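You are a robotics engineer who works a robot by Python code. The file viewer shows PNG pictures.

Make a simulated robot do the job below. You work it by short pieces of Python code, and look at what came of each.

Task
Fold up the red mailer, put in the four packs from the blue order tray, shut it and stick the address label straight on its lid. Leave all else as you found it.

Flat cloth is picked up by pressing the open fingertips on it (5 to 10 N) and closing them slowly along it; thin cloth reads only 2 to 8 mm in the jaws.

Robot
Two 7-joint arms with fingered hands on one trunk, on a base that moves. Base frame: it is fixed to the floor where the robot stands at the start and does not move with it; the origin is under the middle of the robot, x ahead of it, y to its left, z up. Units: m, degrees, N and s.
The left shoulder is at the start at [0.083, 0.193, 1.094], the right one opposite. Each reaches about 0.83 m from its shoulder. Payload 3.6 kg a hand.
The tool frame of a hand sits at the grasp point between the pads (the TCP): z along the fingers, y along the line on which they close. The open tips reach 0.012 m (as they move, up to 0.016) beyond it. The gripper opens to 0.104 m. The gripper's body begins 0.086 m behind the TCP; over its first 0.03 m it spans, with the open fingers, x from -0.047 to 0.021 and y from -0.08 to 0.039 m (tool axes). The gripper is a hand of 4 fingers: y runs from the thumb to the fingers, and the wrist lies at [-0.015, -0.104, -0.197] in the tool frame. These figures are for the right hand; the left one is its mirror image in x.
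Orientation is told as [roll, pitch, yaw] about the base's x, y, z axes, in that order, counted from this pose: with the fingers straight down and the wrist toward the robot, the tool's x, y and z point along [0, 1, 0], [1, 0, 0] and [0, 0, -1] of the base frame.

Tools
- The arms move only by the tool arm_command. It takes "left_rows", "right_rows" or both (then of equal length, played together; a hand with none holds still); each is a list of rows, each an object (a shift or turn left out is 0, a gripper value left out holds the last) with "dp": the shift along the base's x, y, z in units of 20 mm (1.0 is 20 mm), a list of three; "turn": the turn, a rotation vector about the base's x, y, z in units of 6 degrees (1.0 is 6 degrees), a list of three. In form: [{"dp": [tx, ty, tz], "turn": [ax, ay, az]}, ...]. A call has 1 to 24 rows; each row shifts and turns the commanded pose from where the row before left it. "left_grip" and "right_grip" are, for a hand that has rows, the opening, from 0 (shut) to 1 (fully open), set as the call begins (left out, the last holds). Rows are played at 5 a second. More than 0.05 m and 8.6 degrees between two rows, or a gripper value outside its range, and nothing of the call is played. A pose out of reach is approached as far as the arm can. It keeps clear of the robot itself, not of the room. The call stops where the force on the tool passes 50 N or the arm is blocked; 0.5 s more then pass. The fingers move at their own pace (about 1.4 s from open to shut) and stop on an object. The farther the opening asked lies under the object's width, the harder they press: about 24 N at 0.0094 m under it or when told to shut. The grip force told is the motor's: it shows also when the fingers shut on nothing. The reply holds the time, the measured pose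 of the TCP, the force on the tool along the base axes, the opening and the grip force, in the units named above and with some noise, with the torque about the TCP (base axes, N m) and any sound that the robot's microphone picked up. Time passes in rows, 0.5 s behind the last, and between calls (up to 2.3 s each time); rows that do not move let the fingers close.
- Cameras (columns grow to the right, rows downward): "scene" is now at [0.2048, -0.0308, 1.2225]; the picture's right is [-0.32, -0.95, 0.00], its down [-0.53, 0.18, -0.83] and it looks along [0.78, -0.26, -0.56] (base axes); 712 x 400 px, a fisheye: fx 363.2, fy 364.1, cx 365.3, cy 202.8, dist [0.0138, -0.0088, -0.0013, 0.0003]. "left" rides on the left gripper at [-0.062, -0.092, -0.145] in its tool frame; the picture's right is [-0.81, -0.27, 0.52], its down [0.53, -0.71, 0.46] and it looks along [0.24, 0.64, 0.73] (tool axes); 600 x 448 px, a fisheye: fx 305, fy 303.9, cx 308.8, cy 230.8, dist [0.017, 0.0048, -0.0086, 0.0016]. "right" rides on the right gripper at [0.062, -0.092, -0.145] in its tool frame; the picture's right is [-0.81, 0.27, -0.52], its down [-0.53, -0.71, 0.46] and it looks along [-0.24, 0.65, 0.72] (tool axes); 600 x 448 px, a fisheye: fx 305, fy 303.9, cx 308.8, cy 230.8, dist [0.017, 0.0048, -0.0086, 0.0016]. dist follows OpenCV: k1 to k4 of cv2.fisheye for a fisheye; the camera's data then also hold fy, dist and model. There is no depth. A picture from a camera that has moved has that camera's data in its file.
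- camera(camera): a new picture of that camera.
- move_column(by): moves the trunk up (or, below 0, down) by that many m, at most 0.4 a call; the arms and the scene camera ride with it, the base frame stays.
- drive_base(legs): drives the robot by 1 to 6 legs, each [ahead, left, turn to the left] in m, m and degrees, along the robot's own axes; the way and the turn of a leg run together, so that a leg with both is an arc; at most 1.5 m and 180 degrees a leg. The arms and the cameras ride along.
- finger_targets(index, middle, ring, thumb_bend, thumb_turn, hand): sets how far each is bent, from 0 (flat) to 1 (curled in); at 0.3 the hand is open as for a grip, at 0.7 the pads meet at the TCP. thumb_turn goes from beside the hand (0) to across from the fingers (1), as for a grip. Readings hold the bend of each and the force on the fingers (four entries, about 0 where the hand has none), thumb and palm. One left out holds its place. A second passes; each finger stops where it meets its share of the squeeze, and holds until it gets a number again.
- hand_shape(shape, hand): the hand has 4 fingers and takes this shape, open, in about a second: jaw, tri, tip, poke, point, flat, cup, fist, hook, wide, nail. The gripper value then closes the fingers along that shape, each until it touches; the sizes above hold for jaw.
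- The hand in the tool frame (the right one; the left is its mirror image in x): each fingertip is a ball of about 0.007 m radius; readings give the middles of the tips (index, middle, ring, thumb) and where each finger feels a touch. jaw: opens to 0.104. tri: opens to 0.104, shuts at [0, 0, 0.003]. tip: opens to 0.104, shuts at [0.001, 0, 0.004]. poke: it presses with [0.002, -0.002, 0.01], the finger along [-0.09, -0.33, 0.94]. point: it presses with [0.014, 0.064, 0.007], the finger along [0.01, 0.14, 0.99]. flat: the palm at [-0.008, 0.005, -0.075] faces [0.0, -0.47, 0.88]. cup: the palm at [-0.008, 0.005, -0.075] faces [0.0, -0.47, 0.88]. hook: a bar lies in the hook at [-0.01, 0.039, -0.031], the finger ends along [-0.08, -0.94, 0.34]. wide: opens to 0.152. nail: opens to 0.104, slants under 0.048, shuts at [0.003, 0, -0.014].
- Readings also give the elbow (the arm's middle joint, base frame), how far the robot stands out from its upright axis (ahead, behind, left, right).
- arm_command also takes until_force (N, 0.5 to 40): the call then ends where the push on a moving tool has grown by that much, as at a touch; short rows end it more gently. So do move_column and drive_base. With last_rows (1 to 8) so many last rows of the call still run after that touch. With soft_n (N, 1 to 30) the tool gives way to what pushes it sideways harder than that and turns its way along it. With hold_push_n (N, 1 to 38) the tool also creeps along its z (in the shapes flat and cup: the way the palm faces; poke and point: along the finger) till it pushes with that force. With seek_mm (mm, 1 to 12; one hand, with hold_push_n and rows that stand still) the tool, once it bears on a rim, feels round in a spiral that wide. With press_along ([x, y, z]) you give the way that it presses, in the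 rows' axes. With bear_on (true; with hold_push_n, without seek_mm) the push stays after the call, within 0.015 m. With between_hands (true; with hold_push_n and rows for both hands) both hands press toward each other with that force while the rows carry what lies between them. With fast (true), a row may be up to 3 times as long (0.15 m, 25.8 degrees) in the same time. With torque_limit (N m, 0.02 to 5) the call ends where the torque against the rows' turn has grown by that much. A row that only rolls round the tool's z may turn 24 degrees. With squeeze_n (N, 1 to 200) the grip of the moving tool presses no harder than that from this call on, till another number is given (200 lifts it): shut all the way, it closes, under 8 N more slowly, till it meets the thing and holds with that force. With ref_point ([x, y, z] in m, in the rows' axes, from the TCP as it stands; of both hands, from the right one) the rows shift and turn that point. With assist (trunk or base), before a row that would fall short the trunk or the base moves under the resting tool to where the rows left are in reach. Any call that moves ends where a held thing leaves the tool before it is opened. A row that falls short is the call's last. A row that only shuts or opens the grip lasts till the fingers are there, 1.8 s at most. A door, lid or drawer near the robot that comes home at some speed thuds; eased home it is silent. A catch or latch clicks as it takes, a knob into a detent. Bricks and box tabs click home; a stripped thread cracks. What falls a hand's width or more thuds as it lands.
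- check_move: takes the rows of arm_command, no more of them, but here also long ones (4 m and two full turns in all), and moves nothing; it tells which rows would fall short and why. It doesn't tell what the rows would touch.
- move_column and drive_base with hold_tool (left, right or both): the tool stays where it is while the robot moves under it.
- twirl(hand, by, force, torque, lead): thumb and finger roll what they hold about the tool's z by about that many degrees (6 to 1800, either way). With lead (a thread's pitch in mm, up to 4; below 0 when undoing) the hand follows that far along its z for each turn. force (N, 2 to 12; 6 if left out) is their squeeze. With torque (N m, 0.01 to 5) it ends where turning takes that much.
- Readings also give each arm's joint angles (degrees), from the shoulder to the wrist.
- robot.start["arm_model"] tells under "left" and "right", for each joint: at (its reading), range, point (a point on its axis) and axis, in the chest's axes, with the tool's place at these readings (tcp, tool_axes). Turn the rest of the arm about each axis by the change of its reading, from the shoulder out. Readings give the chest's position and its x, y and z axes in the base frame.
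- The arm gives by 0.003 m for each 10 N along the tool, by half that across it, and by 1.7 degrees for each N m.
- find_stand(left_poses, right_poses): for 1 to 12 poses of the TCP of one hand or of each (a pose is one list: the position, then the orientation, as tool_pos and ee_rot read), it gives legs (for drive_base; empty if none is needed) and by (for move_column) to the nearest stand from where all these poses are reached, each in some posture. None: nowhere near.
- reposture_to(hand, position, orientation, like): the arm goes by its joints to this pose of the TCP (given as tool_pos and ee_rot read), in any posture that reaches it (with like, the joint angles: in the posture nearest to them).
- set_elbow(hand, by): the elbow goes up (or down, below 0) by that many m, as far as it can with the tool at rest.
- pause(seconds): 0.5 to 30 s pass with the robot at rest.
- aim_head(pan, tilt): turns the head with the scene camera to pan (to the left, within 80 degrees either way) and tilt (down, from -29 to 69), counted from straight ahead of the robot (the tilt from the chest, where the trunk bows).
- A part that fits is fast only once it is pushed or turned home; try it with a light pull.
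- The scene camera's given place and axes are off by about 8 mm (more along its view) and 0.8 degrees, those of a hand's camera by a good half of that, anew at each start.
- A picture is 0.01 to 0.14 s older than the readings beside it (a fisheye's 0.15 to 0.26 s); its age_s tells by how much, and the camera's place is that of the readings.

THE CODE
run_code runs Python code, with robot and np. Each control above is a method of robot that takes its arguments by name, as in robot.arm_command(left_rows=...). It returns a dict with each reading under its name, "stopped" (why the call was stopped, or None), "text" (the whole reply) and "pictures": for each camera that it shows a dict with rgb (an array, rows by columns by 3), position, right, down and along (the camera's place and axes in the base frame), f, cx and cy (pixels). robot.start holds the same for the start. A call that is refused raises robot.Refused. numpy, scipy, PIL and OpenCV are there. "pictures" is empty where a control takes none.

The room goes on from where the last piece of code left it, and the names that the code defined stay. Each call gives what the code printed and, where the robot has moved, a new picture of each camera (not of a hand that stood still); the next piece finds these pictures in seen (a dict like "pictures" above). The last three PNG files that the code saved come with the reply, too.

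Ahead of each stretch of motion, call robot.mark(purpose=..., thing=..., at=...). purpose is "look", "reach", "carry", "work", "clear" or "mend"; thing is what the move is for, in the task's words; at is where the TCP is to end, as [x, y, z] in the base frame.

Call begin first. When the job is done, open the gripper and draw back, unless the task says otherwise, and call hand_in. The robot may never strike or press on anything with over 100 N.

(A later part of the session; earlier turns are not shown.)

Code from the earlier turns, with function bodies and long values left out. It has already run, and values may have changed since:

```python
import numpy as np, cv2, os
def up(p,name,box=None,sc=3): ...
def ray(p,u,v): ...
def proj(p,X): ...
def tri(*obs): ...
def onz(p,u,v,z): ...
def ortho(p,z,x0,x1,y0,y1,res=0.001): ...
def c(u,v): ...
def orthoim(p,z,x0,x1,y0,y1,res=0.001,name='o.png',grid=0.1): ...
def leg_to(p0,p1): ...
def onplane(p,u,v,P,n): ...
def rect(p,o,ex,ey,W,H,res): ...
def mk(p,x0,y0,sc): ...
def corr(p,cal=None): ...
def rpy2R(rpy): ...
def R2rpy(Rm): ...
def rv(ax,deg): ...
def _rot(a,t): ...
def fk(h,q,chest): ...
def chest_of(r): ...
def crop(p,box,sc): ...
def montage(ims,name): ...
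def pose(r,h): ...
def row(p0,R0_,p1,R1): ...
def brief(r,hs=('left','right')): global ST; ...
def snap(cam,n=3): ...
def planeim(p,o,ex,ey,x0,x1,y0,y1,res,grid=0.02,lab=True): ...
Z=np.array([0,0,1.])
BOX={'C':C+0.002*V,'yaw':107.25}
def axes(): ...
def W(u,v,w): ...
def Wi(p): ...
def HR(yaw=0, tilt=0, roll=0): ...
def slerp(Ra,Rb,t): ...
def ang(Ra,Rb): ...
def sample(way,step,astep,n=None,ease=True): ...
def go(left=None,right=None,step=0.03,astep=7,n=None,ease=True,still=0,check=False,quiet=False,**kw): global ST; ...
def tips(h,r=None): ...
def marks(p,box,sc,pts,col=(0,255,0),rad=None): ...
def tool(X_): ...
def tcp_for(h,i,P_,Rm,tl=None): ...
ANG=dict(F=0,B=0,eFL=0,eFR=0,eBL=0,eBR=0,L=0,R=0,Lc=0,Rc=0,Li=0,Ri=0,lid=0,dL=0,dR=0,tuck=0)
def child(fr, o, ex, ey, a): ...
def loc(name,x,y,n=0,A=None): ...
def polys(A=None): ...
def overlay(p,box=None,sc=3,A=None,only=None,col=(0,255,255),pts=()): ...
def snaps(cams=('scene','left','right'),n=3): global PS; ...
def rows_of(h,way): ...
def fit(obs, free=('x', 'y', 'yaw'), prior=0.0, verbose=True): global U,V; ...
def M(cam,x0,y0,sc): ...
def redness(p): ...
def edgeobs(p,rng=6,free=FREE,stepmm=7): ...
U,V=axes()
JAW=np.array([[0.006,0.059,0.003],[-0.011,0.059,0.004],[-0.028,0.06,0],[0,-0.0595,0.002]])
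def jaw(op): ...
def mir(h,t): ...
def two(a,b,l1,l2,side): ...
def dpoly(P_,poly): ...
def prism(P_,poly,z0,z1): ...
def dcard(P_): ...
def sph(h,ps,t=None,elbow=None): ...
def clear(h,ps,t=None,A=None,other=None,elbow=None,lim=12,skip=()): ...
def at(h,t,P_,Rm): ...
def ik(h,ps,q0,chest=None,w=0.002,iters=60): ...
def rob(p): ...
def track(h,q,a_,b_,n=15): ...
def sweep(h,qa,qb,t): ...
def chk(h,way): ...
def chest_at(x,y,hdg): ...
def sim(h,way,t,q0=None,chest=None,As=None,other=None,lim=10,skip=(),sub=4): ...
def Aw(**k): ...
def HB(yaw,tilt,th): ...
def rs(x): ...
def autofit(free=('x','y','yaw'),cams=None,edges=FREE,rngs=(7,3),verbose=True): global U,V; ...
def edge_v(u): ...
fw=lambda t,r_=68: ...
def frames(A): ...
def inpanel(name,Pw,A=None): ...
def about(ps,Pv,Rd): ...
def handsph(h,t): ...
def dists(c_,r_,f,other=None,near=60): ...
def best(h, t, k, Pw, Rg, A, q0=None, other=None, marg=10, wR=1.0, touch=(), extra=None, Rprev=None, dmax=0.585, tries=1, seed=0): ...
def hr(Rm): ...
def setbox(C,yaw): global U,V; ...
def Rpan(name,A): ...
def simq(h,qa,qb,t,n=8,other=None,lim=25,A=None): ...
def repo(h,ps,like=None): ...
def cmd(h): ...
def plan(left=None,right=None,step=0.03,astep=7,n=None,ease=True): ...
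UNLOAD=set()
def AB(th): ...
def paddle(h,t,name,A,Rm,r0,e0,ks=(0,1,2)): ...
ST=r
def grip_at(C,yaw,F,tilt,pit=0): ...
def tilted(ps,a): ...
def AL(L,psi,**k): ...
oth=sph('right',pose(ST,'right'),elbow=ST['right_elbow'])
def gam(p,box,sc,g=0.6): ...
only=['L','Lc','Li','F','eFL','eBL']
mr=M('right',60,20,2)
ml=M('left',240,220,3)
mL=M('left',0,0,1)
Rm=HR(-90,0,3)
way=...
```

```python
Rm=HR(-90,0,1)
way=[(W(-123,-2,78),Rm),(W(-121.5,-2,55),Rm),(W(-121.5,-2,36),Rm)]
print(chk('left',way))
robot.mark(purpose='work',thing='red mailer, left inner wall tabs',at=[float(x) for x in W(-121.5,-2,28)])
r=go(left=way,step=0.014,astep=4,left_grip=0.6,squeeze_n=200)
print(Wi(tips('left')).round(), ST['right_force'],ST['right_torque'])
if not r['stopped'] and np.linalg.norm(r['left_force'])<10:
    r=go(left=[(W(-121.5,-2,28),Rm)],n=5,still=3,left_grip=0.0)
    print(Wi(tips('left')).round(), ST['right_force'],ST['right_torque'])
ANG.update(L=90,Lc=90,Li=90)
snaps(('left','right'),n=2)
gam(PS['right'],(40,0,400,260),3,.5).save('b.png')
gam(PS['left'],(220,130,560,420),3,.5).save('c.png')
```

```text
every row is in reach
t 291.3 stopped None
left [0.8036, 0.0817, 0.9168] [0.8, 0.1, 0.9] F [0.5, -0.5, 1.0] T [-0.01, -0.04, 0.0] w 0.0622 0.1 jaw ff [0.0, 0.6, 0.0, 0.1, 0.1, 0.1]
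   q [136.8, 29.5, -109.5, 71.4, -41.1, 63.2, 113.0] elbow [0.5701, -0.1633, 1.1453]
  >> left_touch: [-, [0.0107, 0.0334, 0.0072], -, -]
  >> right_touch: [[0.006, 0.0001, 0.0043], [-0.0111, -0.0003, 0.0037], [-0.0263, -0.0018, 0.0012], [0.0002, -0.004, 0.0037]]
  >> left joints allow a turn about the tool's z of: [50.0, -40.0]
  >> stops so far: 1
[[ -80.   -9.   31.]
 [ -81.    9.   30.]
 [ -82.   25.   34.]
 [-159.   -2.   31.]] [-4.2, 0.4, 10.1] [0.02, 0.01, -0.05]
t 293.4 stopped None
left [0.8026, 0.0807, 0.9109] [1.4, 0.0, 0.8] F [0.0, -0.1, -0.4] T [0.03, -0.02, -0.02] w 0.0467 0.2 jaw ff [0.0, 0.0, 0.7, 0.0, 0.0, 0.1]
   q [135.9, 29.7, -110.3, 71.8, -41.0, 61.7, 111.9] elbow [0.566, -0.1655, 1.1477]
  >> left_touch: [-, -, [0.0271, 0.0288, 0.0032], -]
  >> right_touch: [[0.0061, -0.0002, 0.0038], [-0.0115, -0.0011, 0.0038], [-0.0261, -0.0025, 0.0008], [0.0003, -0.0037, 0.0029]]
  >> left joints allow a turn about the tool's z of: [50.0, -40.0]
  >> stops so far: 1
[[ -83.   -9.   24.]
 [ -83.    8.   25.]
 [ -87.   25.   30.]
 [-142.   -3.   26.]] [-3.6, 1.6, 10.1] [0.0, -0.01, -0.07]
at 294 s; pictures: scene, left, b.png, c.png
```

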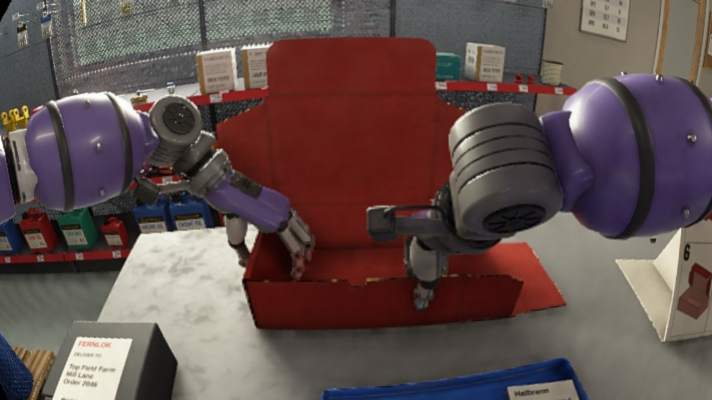

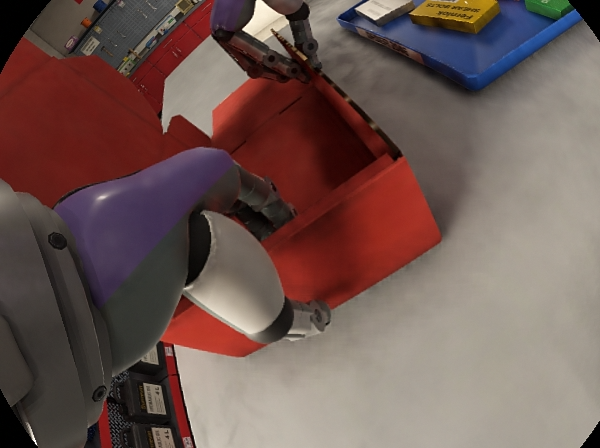

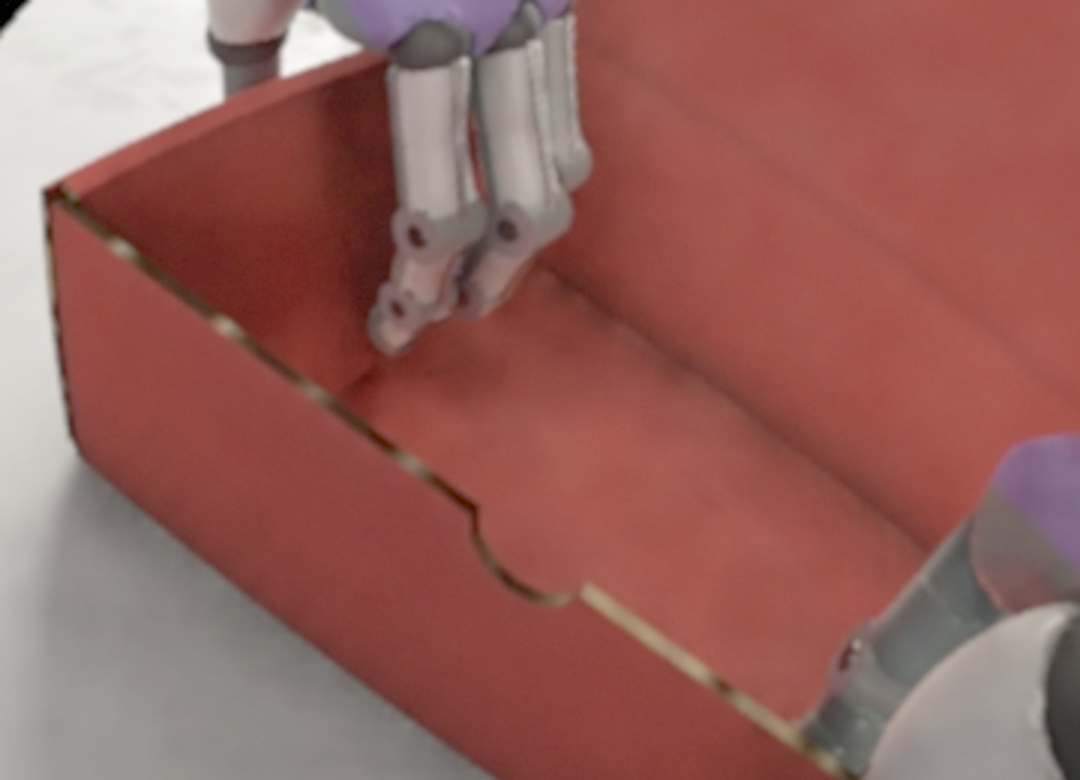

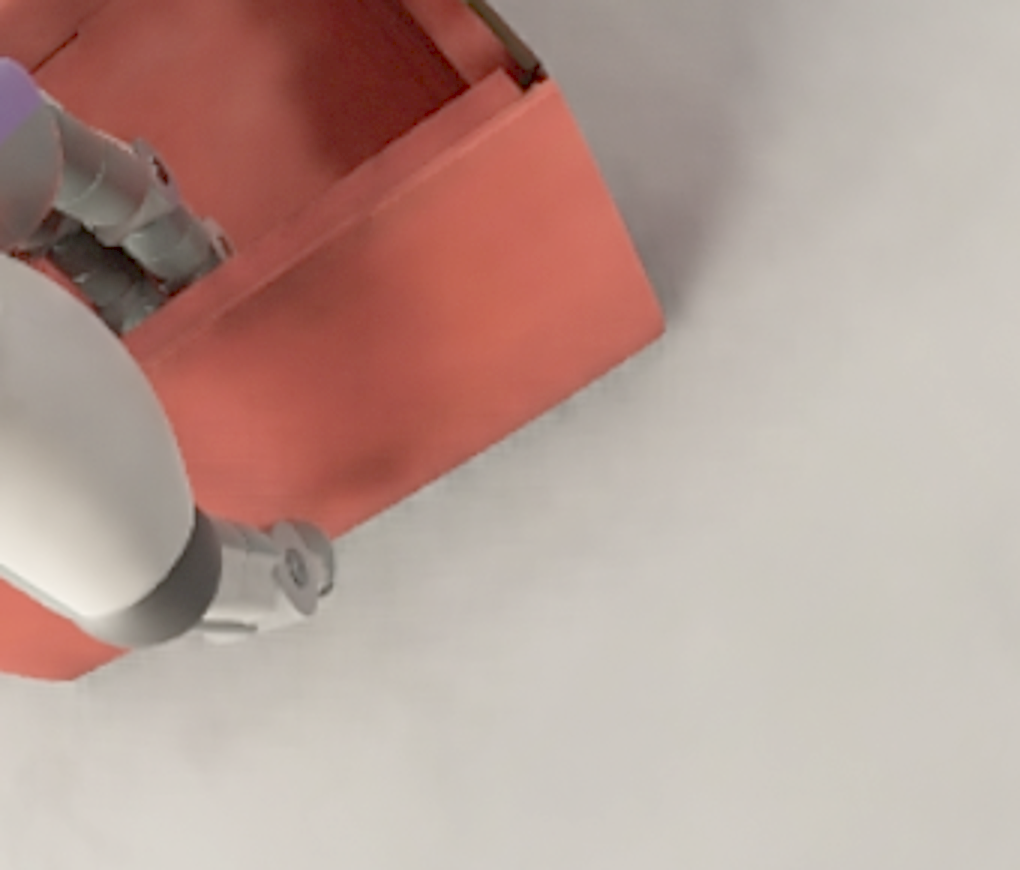

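```python
r=robot.pause(seconds=1.0);brief(r,['left'])
print(Wi(tips('left')).round(), ST['right_force'],ST['right_torque'])
```

```text
t 294.9 stopped None
left [0.7987, 0.0811, 0.9099] [1.3, 0.1, 1.2] F [-5.6, 1.2, -0.1] T [-0.03, -0.08, -0.04] w 0.0309 24.0 jaw ff [7.9, 2.0, 1.2, 0.1, 17.2, 0.0]
   q [135.8, 29.9, -110.4, 71.6, -41.1, 61.8, 111.7] elbow [0.5675, -0.1655, 1.148]
  >> left_touch: [[-0.0053, 0.0226, 0.0046], [0.0111, 0.0227, 0.0042], [0.0273, 0.0214, 0.001], [-0.0005, -0.0033, 0.0008]]
  >> right_touch: [[0.0059, -0.0001, 0.0048], [-0.011, -0.0023, 0.0037], [-0.0257, -0.0027, 0.0013], [0.0002, -0.0037, 0.0027]]
  >> stops so far: 1
[[ -99.   -8.   23.]
 [ -97.    9.   25.]
 [ -99.   26.   29.]
 [-133.   -2.   27.]] [1.7, -1.2, 9.7] [-0.01, -0.03, -0.03]
at 295 s; pictures: scene, left
```

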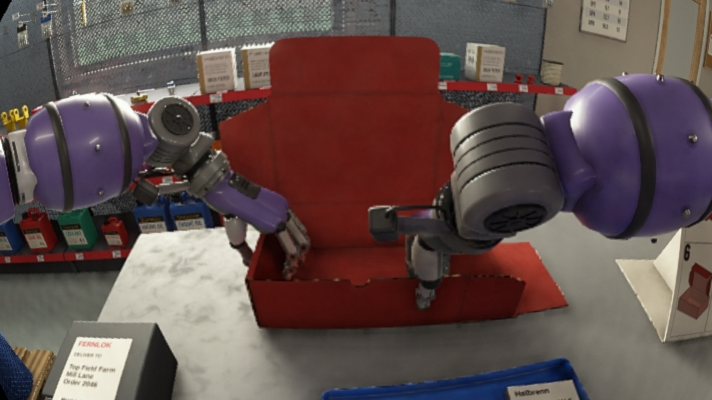

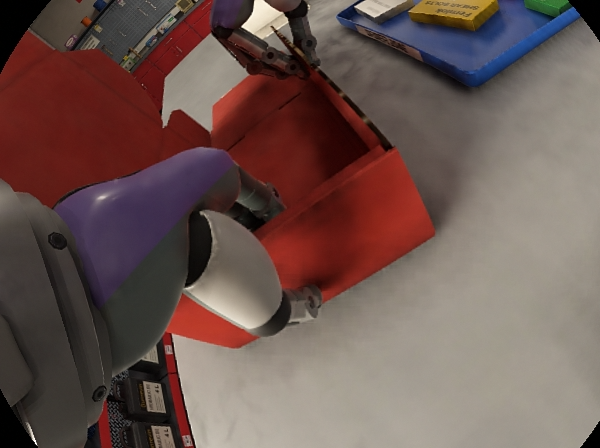

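```python
p0,R0_=pose(ST,'left')
r=go(left=[(p0-U*0.003,R0_)],n=2,still=3)
print(Wi(tips('left')).round(), ST['right_force'],ST['right_torque'],ST['left_bend'])
snaps(('right',),n=2)
gam(PS['right'],(40,0,400,260),3,.5).save('b.png')
```

```text
t 297.0 stopped None
left [0.7972, 0.0803, 0.9099] [1.5, 0.1, 1.0] F [-5.1, 1.4, 0.1] T [-0.03, -0.02, 0.0] w 0.0236 23.1 jaw ff [9.0, 2.7, 1.5, 0.0, 18.5, 0.0]
   q [135.8, 30.2, -110.4, 71.7, -41.1, 62.0, 111.5] elbow [0.565, -0.1671, 1.1498]
  >> left_touch: [[-0.0059, 0.021, 0.005], [0.0109, 0.021, 0.0041], [0.0284, 0.02, 0.0009], [0.0, -0.001, 0.001]]
  >> right_touch: [[0.0061, -0.0003, 0.0042], [-0.0106, -0.0012, 0.0026], [-0.0261, -0.0034, 0.0012], [0.0006, -0.0041, 0.0036]]
  >> left joints allow a turn about the tool's z of: [50.0, -40.0]
  >> stops so far: 1
[[-101.   -9.   23.]
 [-101.    8.   25.]
 [-101.   25.   29.]
 [-133.   -2.   27.]] [2.2, -0.6, 9.9] [-0.01, -0.03, -0.05] [0.56, 0.56, 0.57, 0.68, 1.0]
at 297 s; pictures: scene, left, b.png
```

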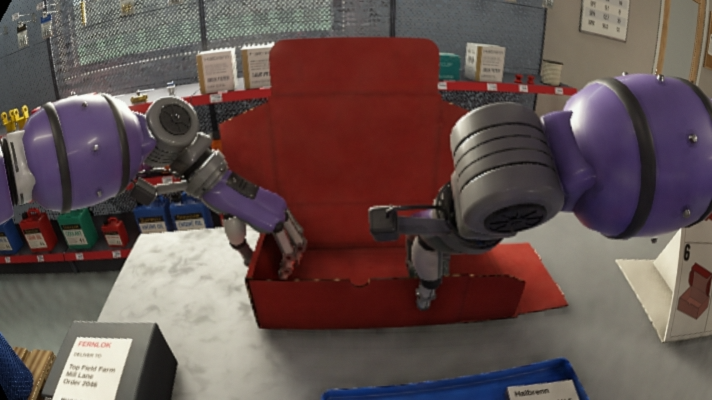

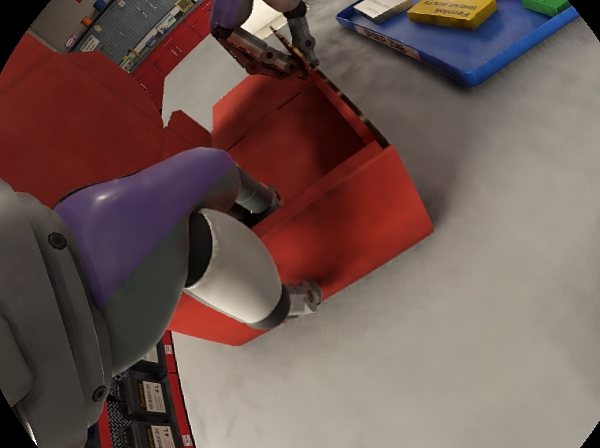

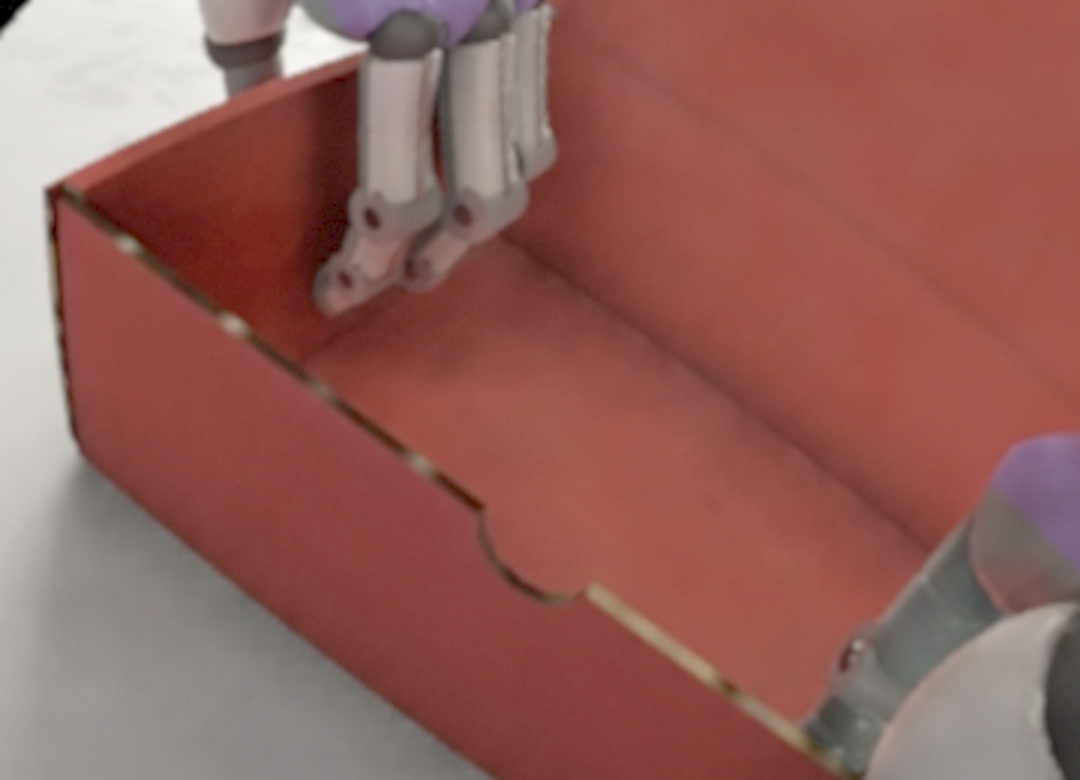

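```python
snaps(('left','right','scene'),n=3)
gam(PS['right'],(45,40,125,110),12,.6).save('b.png')
gam(PS['left'],(330,120,420,200),11,.7).save('c.png')
gam(PS['scene'],(235,225,315,305),11,.6).save('a.png')
```

```text
at 298 s; pictures: b.png, c.png, a.png
```

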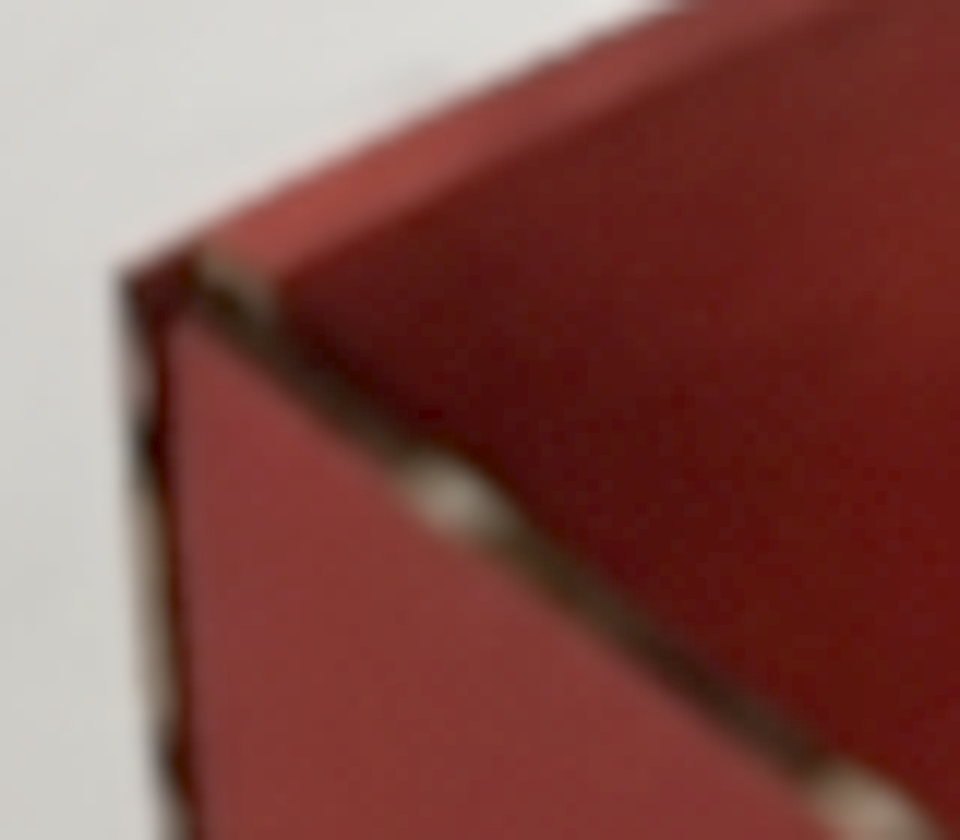

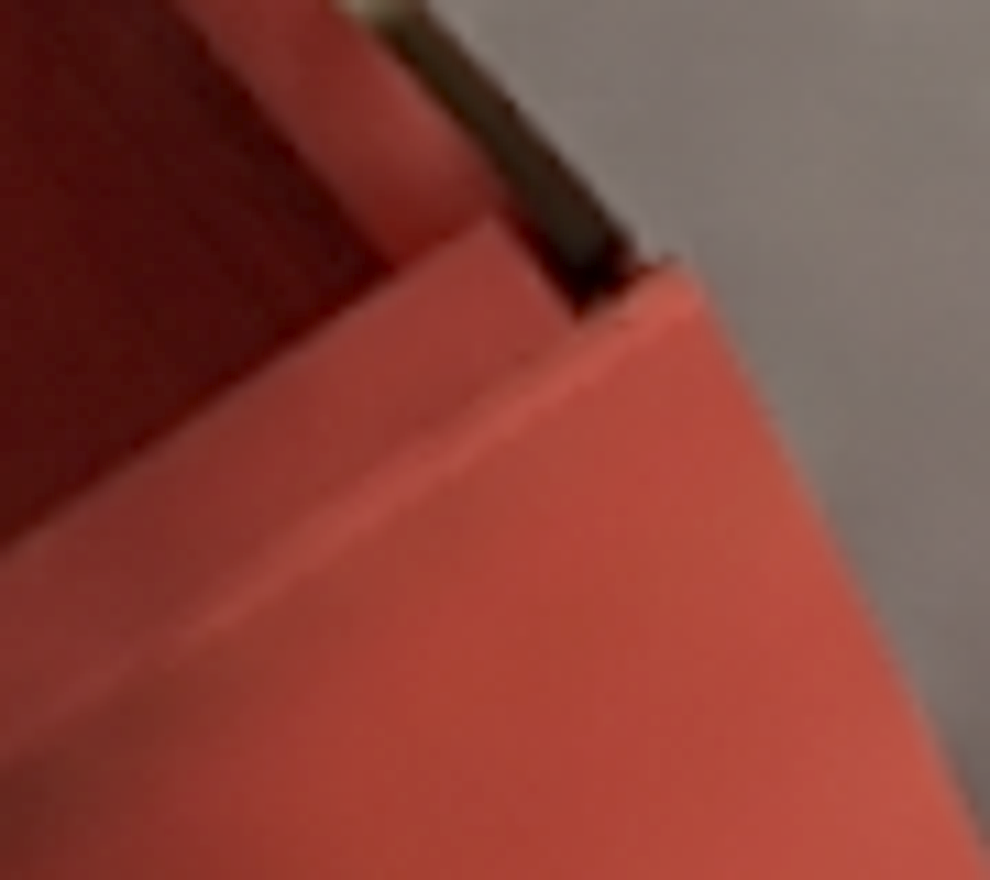

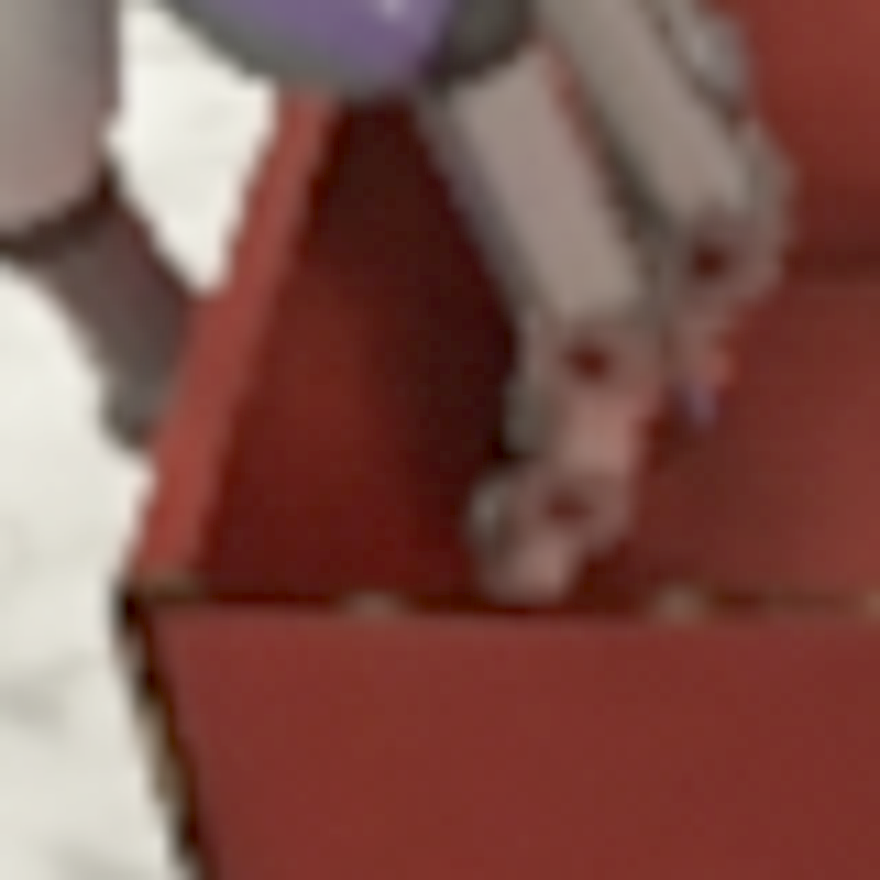

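```python
p0,R0_=pose(ST,'left');th=tips('left')[3]
ps=about((p0,R0_),th,rv(V,-12));ps=(ps[0]-U*0.005,ps[1])
print(hr(ps[1]),chk('left',[ps]))
r=go(left=[ps],n=6,still=3)
print(Wi(tips('left')).round(), ST['right_force'],ST['right_torque'],ST['left_bend'])
snaps(('right',),n=1)
gam(PS['right'],(40,0,400,260),3,.5).save('b.png')
```

```text
[-90  12   1] every row is in reach
t 299.8 stopped None
left [0.7925, 0.0806, 0.9101] [1.2, -11.6, 1.2] F [-4.4, 0.4, -1.1] T [-0.02, 0.11, 0.03] w 0.0155 24.3 jaw ff [8.4, 3.0, 1.3, 0.1, 18.3, 0.0]
   q [129.5, 35.1, -104.1, 69.9, -34.3, 62.6, 103.2] elbow [0.5418, -0.1776, 1.1193]
  >> left_touch: [[-0.0056, 0.0144, 0.0017], [0.0109, 0.0156, 0.0003], [0.0284, 0.0158, -0.0025], [0.0004, 0.0047, 0.0023]]
  >> right_touch: [[0.0052, -0.0011, 0.0045], [-0.0102, -0.0026, 0.0046], [-0.0274, -0.0025, -0.0006], [-0.0001, -0.0039, 0.0023]]
  >> left joints allow a turn about the tool's z of: [60.0, -50.0]
  >> stops so far: 1
[[-113.   -9.   29.]
 [-112.    9.   30.]
 [-111.   25.   33.]
 [-132.   -2.   26.]] [3.4, -1.4, 11.0] [0.02, 0.03, -0.07] [0.62, 0.61, 0.6, 0.74, 1.0]
at 300 s; pictures: scene, left, b.png
```

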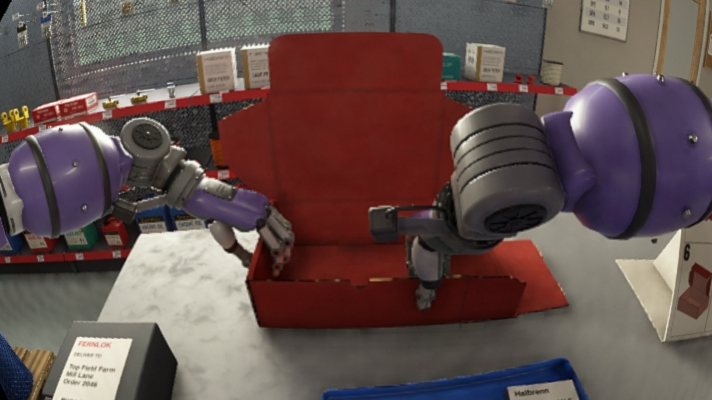

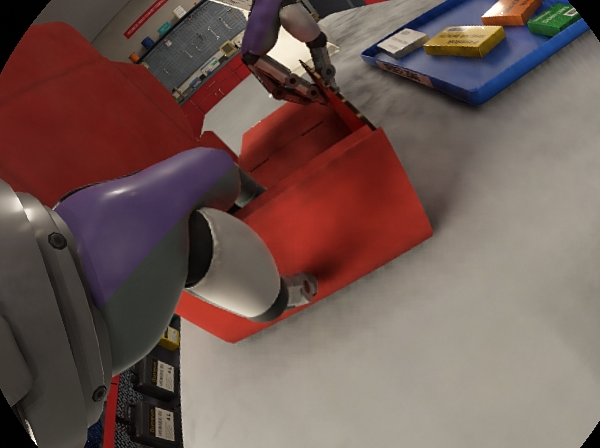

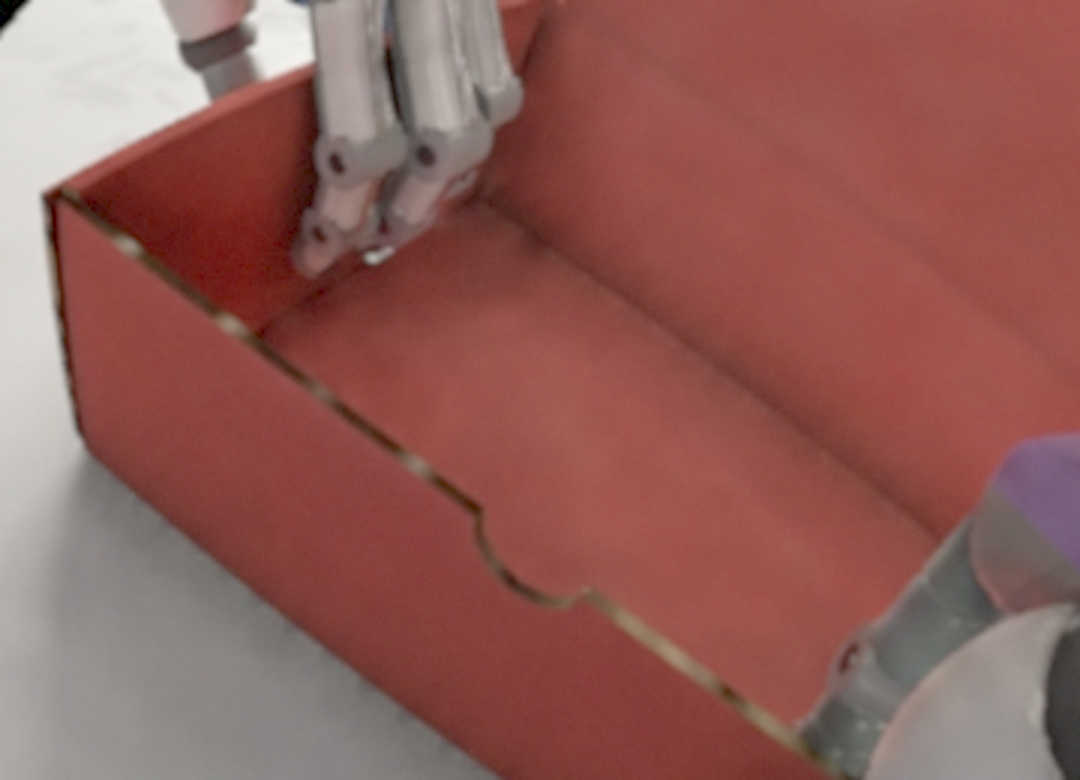

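```python
print(r['text'])
snaps(('left','right'),n=3)
gam(PS['right'],(45,20,245,140),6,.55).save('b.png')
gam(PS['left'],(310,100,420,200),9,.7).save('c.png')
```

```text
time_s: 299.8
left_tool_pos: [0.7925, 0.0806, 0.9101]
left_ee_rot: [1.2, -11.6, 1.2]
left_force: [-4.4, 0.4, -1.1]
left_mean force: [-4.55, 0.96, -1.33]
left_torque: [-0.02, 0.11, 0.03]
left_gripper_width: 0.0155
left_grasp_force: 24.3
left_shape: jaw
left_bend: [0.62, 0.61, 0.6, 0.74, 1.0]
left_finger forces: [8.4, 3.0, 1.3, 0.1, 18.3, 0.0]
left_fingertips: [[-0.0066, 0.0187, 0.003], [0.0114, 0.0195, 0.0019], [0.0276, 0.021, -0.0007], [0.0003, -0.0003, 0.0017]]
left_touch: [[-0.0056, 0.0144, 0.0017], [0.0109, 0.0156, 0.0003], [0.0284, 0.0158, -0.0025], [0.0004, 0.0047, 0.0023]]
left_joint angles: [129.5, 35.1, -104.1, 69.9, -34.3, 62.6, 103.2]
left_elbow: [0.5418, -0.1776, 1.1193]
right_tool_pos: [0.9972, 0.0055, 0.9306]
right_ee_rot: [0.2, 2.7, 94.6]
right_force: [3.4, -1.4, 11.0]
right_mean force: [3.02, -1.85, 10.92]
right_still pressing with: 10
right_torque: [0.02, 0.03, -0.07]
right_gripper_width: 0.0
right_grasp_force: 24.0
right_shape: jaw
right_bend: [0.7, 0.71, 0.71, 0.69, 1.0]
right_finger forces: [20.2, 1.0, 1.7, 0.0, 24.6, 0.0]
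right_fingertips: [[0.0061, 0.0033, 0.003], [-0.0105, 0.004, 0.0032], [-0.0271, 0.0022, -0.0002], [-0.0004, -0.0092, 0.0034]]
right_touch: [[0.0052, -0.0011, 0.0045], [-0.0102, -0.0026, 0.0046], [-0.0274, -0.0025, -0.0006], [-0.0001, -0.0039, 0.0023]]
right_joint angles: [-31.9, 132.5, 69.3, 127.8, 67.3, -73.3, 86.2]
right_elbow: [1.2982, -0.1515, 1.1816]
left joints allow a turn about the tool's z of: [60.0, -50.0]
trunk travel left (down, up): [-0.325, 0.211]
robot x, y, heading: [0.9265, -0.4891, 95.6]
stands out: [0.655, 0.28, 0.421, 0.474]
chest position: [0.9193, -0.4266, 1.1049]
chest axes: [[-0.088, 0.8345, -0.544], [-0.9945, -0.1051, -0.0004], [-0.0575, 0.5409, 0.8391]]
head pan, tilt: [-8.0, 29.9]
stops so far: 1
at 300 s; pictures: b.png, c.png
```

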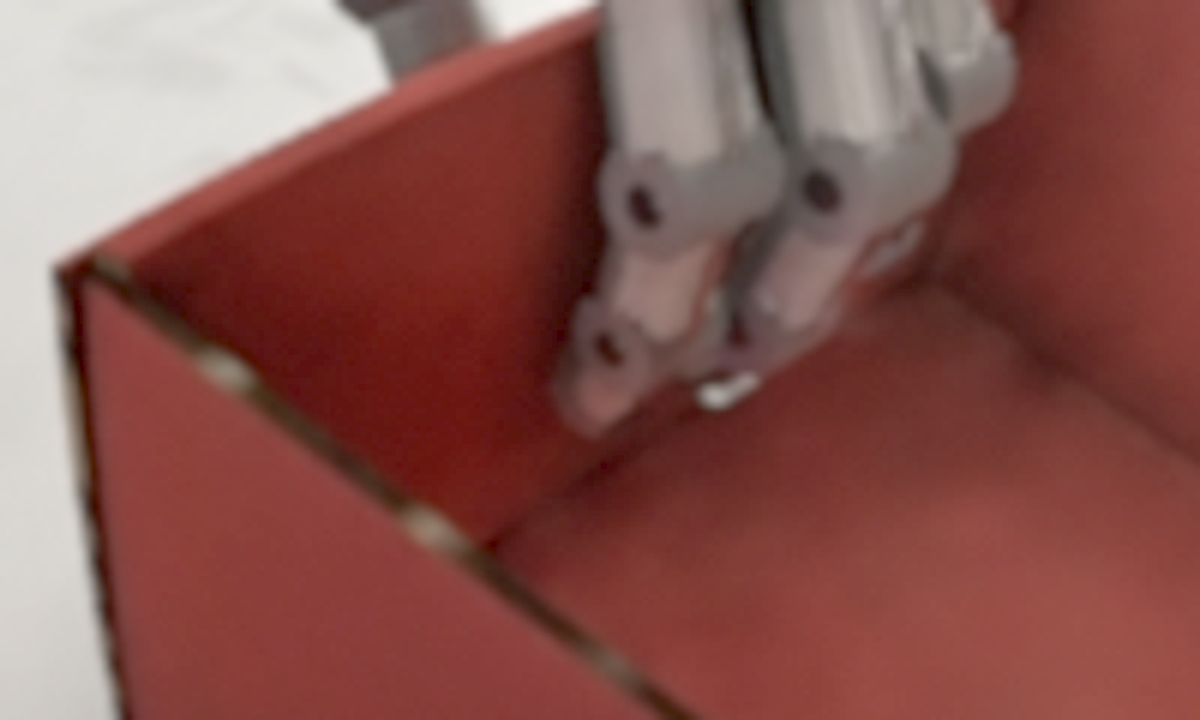

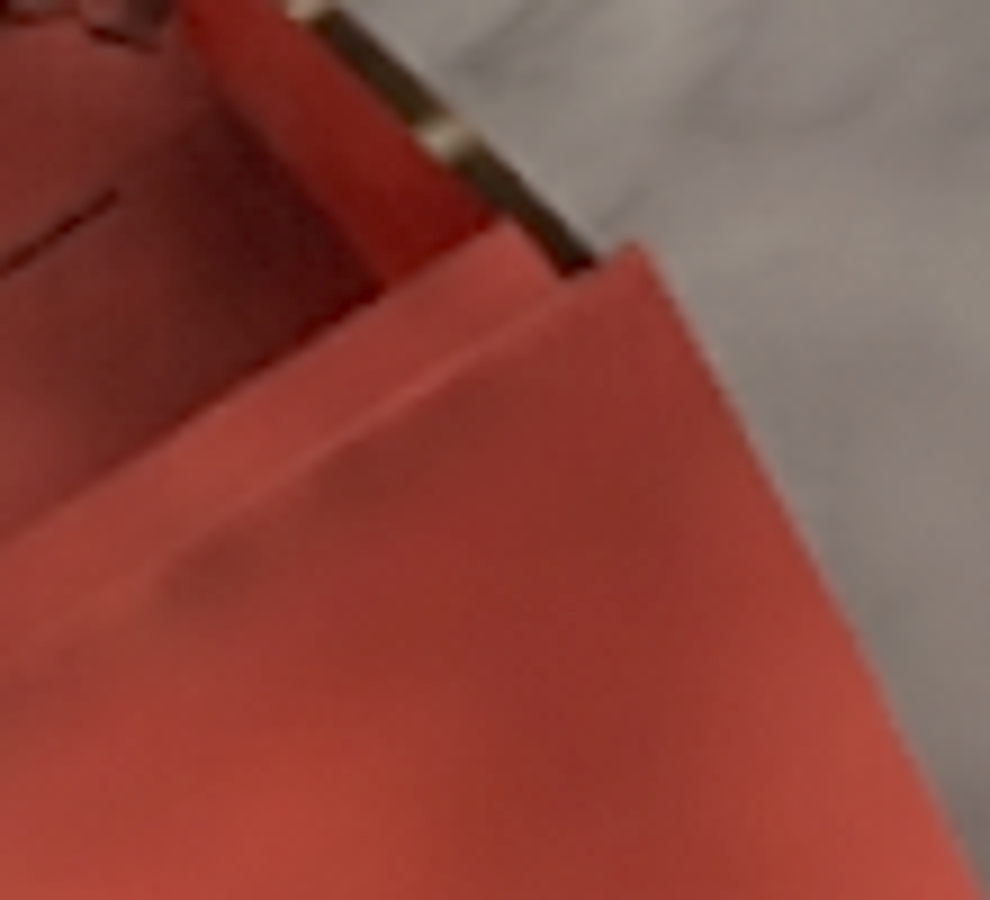

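```python
p0,R0_=pose(ST,'left');th=tips('left')[3]
ps=about((p0,R0_),th,rv(V,14));ps=(ps[0]-U*0.002,ps[1])
print(hr(ps[1]),chk('left',[ps]))
r=go(left=[ps],n=6,still=2)
print(Wi(tips('left')).round(1), ST['right_force'],ST['right_torque'],ST['left_bend'])
snaps(('right',),n=2)
gam(PS['right'],(45,20,245,140),6,.55).save('b.png')
```

```text
[-90  -2   1] every row is in reach
t 301.5 stopped None
left [0.7913, 0.0808, 0.9116] [1.2, 2.1, 1.1] F [-1.0, -0.2, -0.3] T [-0.03, -0.02, 0.0] w 0.013 23.9 jaw ff [9.3, 4.3, 1.1, 0.0, 16.1, 0.0]
   q [136.5, 29.9, -110.7, 71.5, -42.5, 63.1, 112.7] elbow [0.5659, -0.1654, 1.1483]
  >> left_touch: [[-0.0069, 0.0139, 0.003], [0.0104, 0.0141, 0.0014], [0.0282, 0.0138, -0.0004], [0.0003, 0.0054, 0.0007]]
  >> right_touch: [[0.0057, -0.0007, 0.0038], [-0.0094, -0.0018, 0.0033], [-0.027, -0.0033, -0.0002], [0.0002, -0.0044, 0.003]]
  >> left joints allow a turn about the tool's z of: [50.0, -40.0]
  >> stops so far: 1
[[-114.4   -9.7   25.9]
 [-114.2    8.8   27.1]
 [-112.6   26.    30.7]
 [-133.1   -2.1   27.7]] [1.8, 1.6, 10.3] [-0.03, -0.01, -0.06] [0.62, 0.62, 0.62, 0.72, 1.0]
at 302 s; pictures: scene, left, b.png
```

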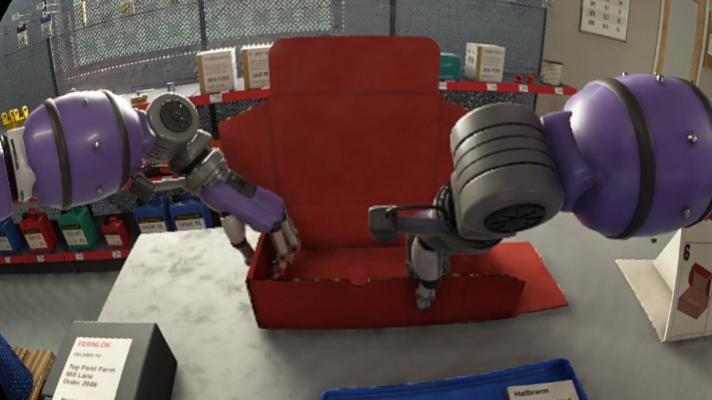

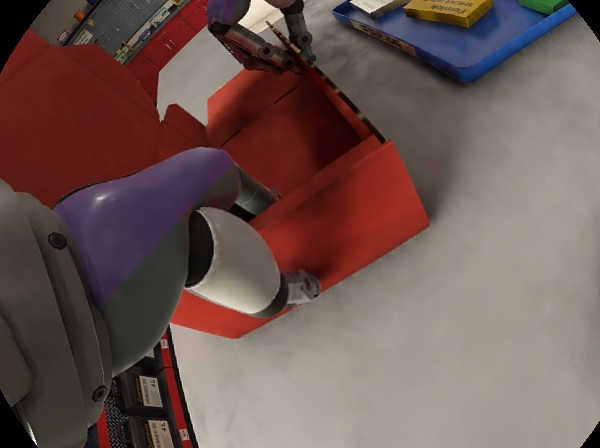

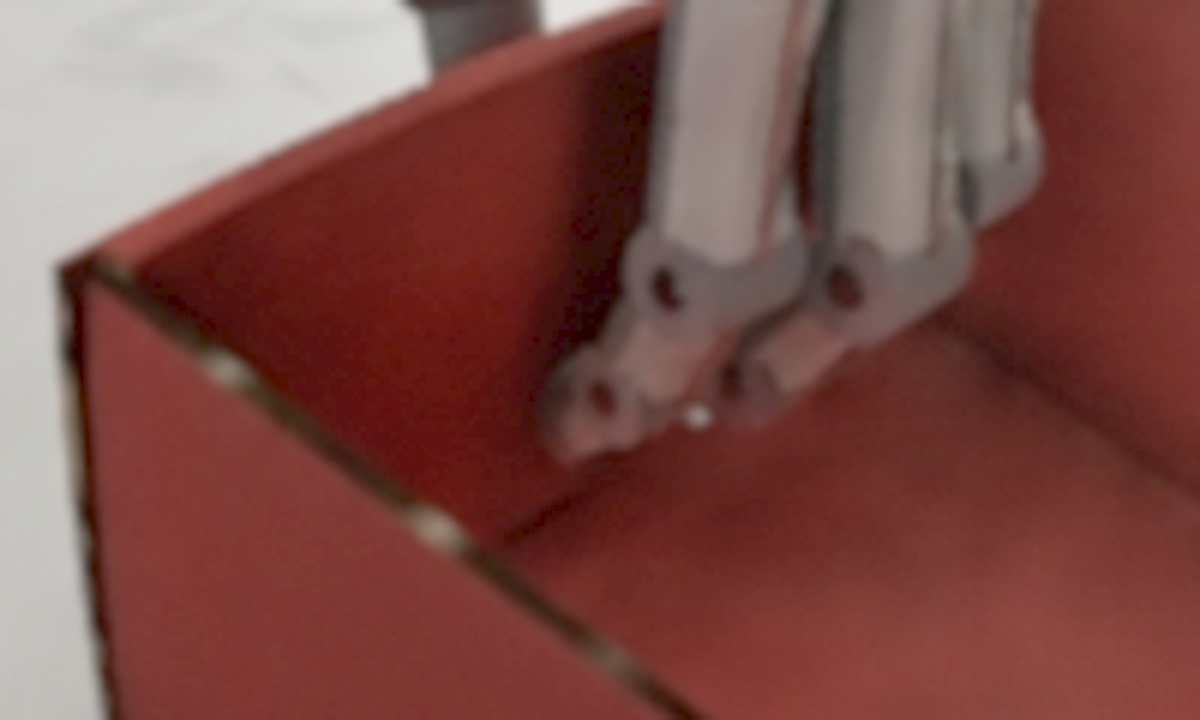

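```python
p0,R0_=pose(ST,'left')
r=go(left=[(p0-Z*0.007-U*0.002,R0_)],n=5,still=2)
print(Wi(tips('left')).round(1), ST['right_force'],ST['right_torque'],ST['left_bend'])
snaps(('right',),n=2)
gam(PS['right'],(45,20,245,140),6,.55).save('b.png')
```

```text
t 303.0 stopped None
left [0.7922, 0.0817, 0.9096] [1.5, 1.8, 1.1] F [0.1, 0.7, 7.2] T [-0.03, -0.12, -0.04] w 0.0131 24.2 jaw ff [10.1, 5.0, 1.6, 0.0, 16.9, 0.0]
   q [136.1, 30.0, -110.5, 71.4, -42.5, 62.8, 112.2] elbow [0.5679, -0.1695, 1.1496]
  >> left_touch: [[-0.0069, 0.0137, 0.0026], [0.0108, 0.0137, 0.0022], [0.0276, 0.014, -0.0009], [-0.0008, 0.0047, 0.0009]]
  >> right_touch: [[0.0064, -0.0009, 0.0042], [-0.0092, -0.0017, 0.0034], [-0.0279, -0.0033, 0.0006], [0.0, -0.0036, 0.0029]]
  >> left joints allow a turn about the tool's z of: [50.0, -40.0]
  >> stops so far: 1
[[-113.4   -8.8   23.9]
 [-113.3    9.7   25.2]
 [-112.1   25.1   28.7]
 [-131.9   -2.8   26.5]] [1.7, 0.7, 10.1] [-0.03, -0.01, -0.05] [0.62, 0.62, 0.62, 0.72, 1.0]
at 303 s; pictures: scene, b.png
```

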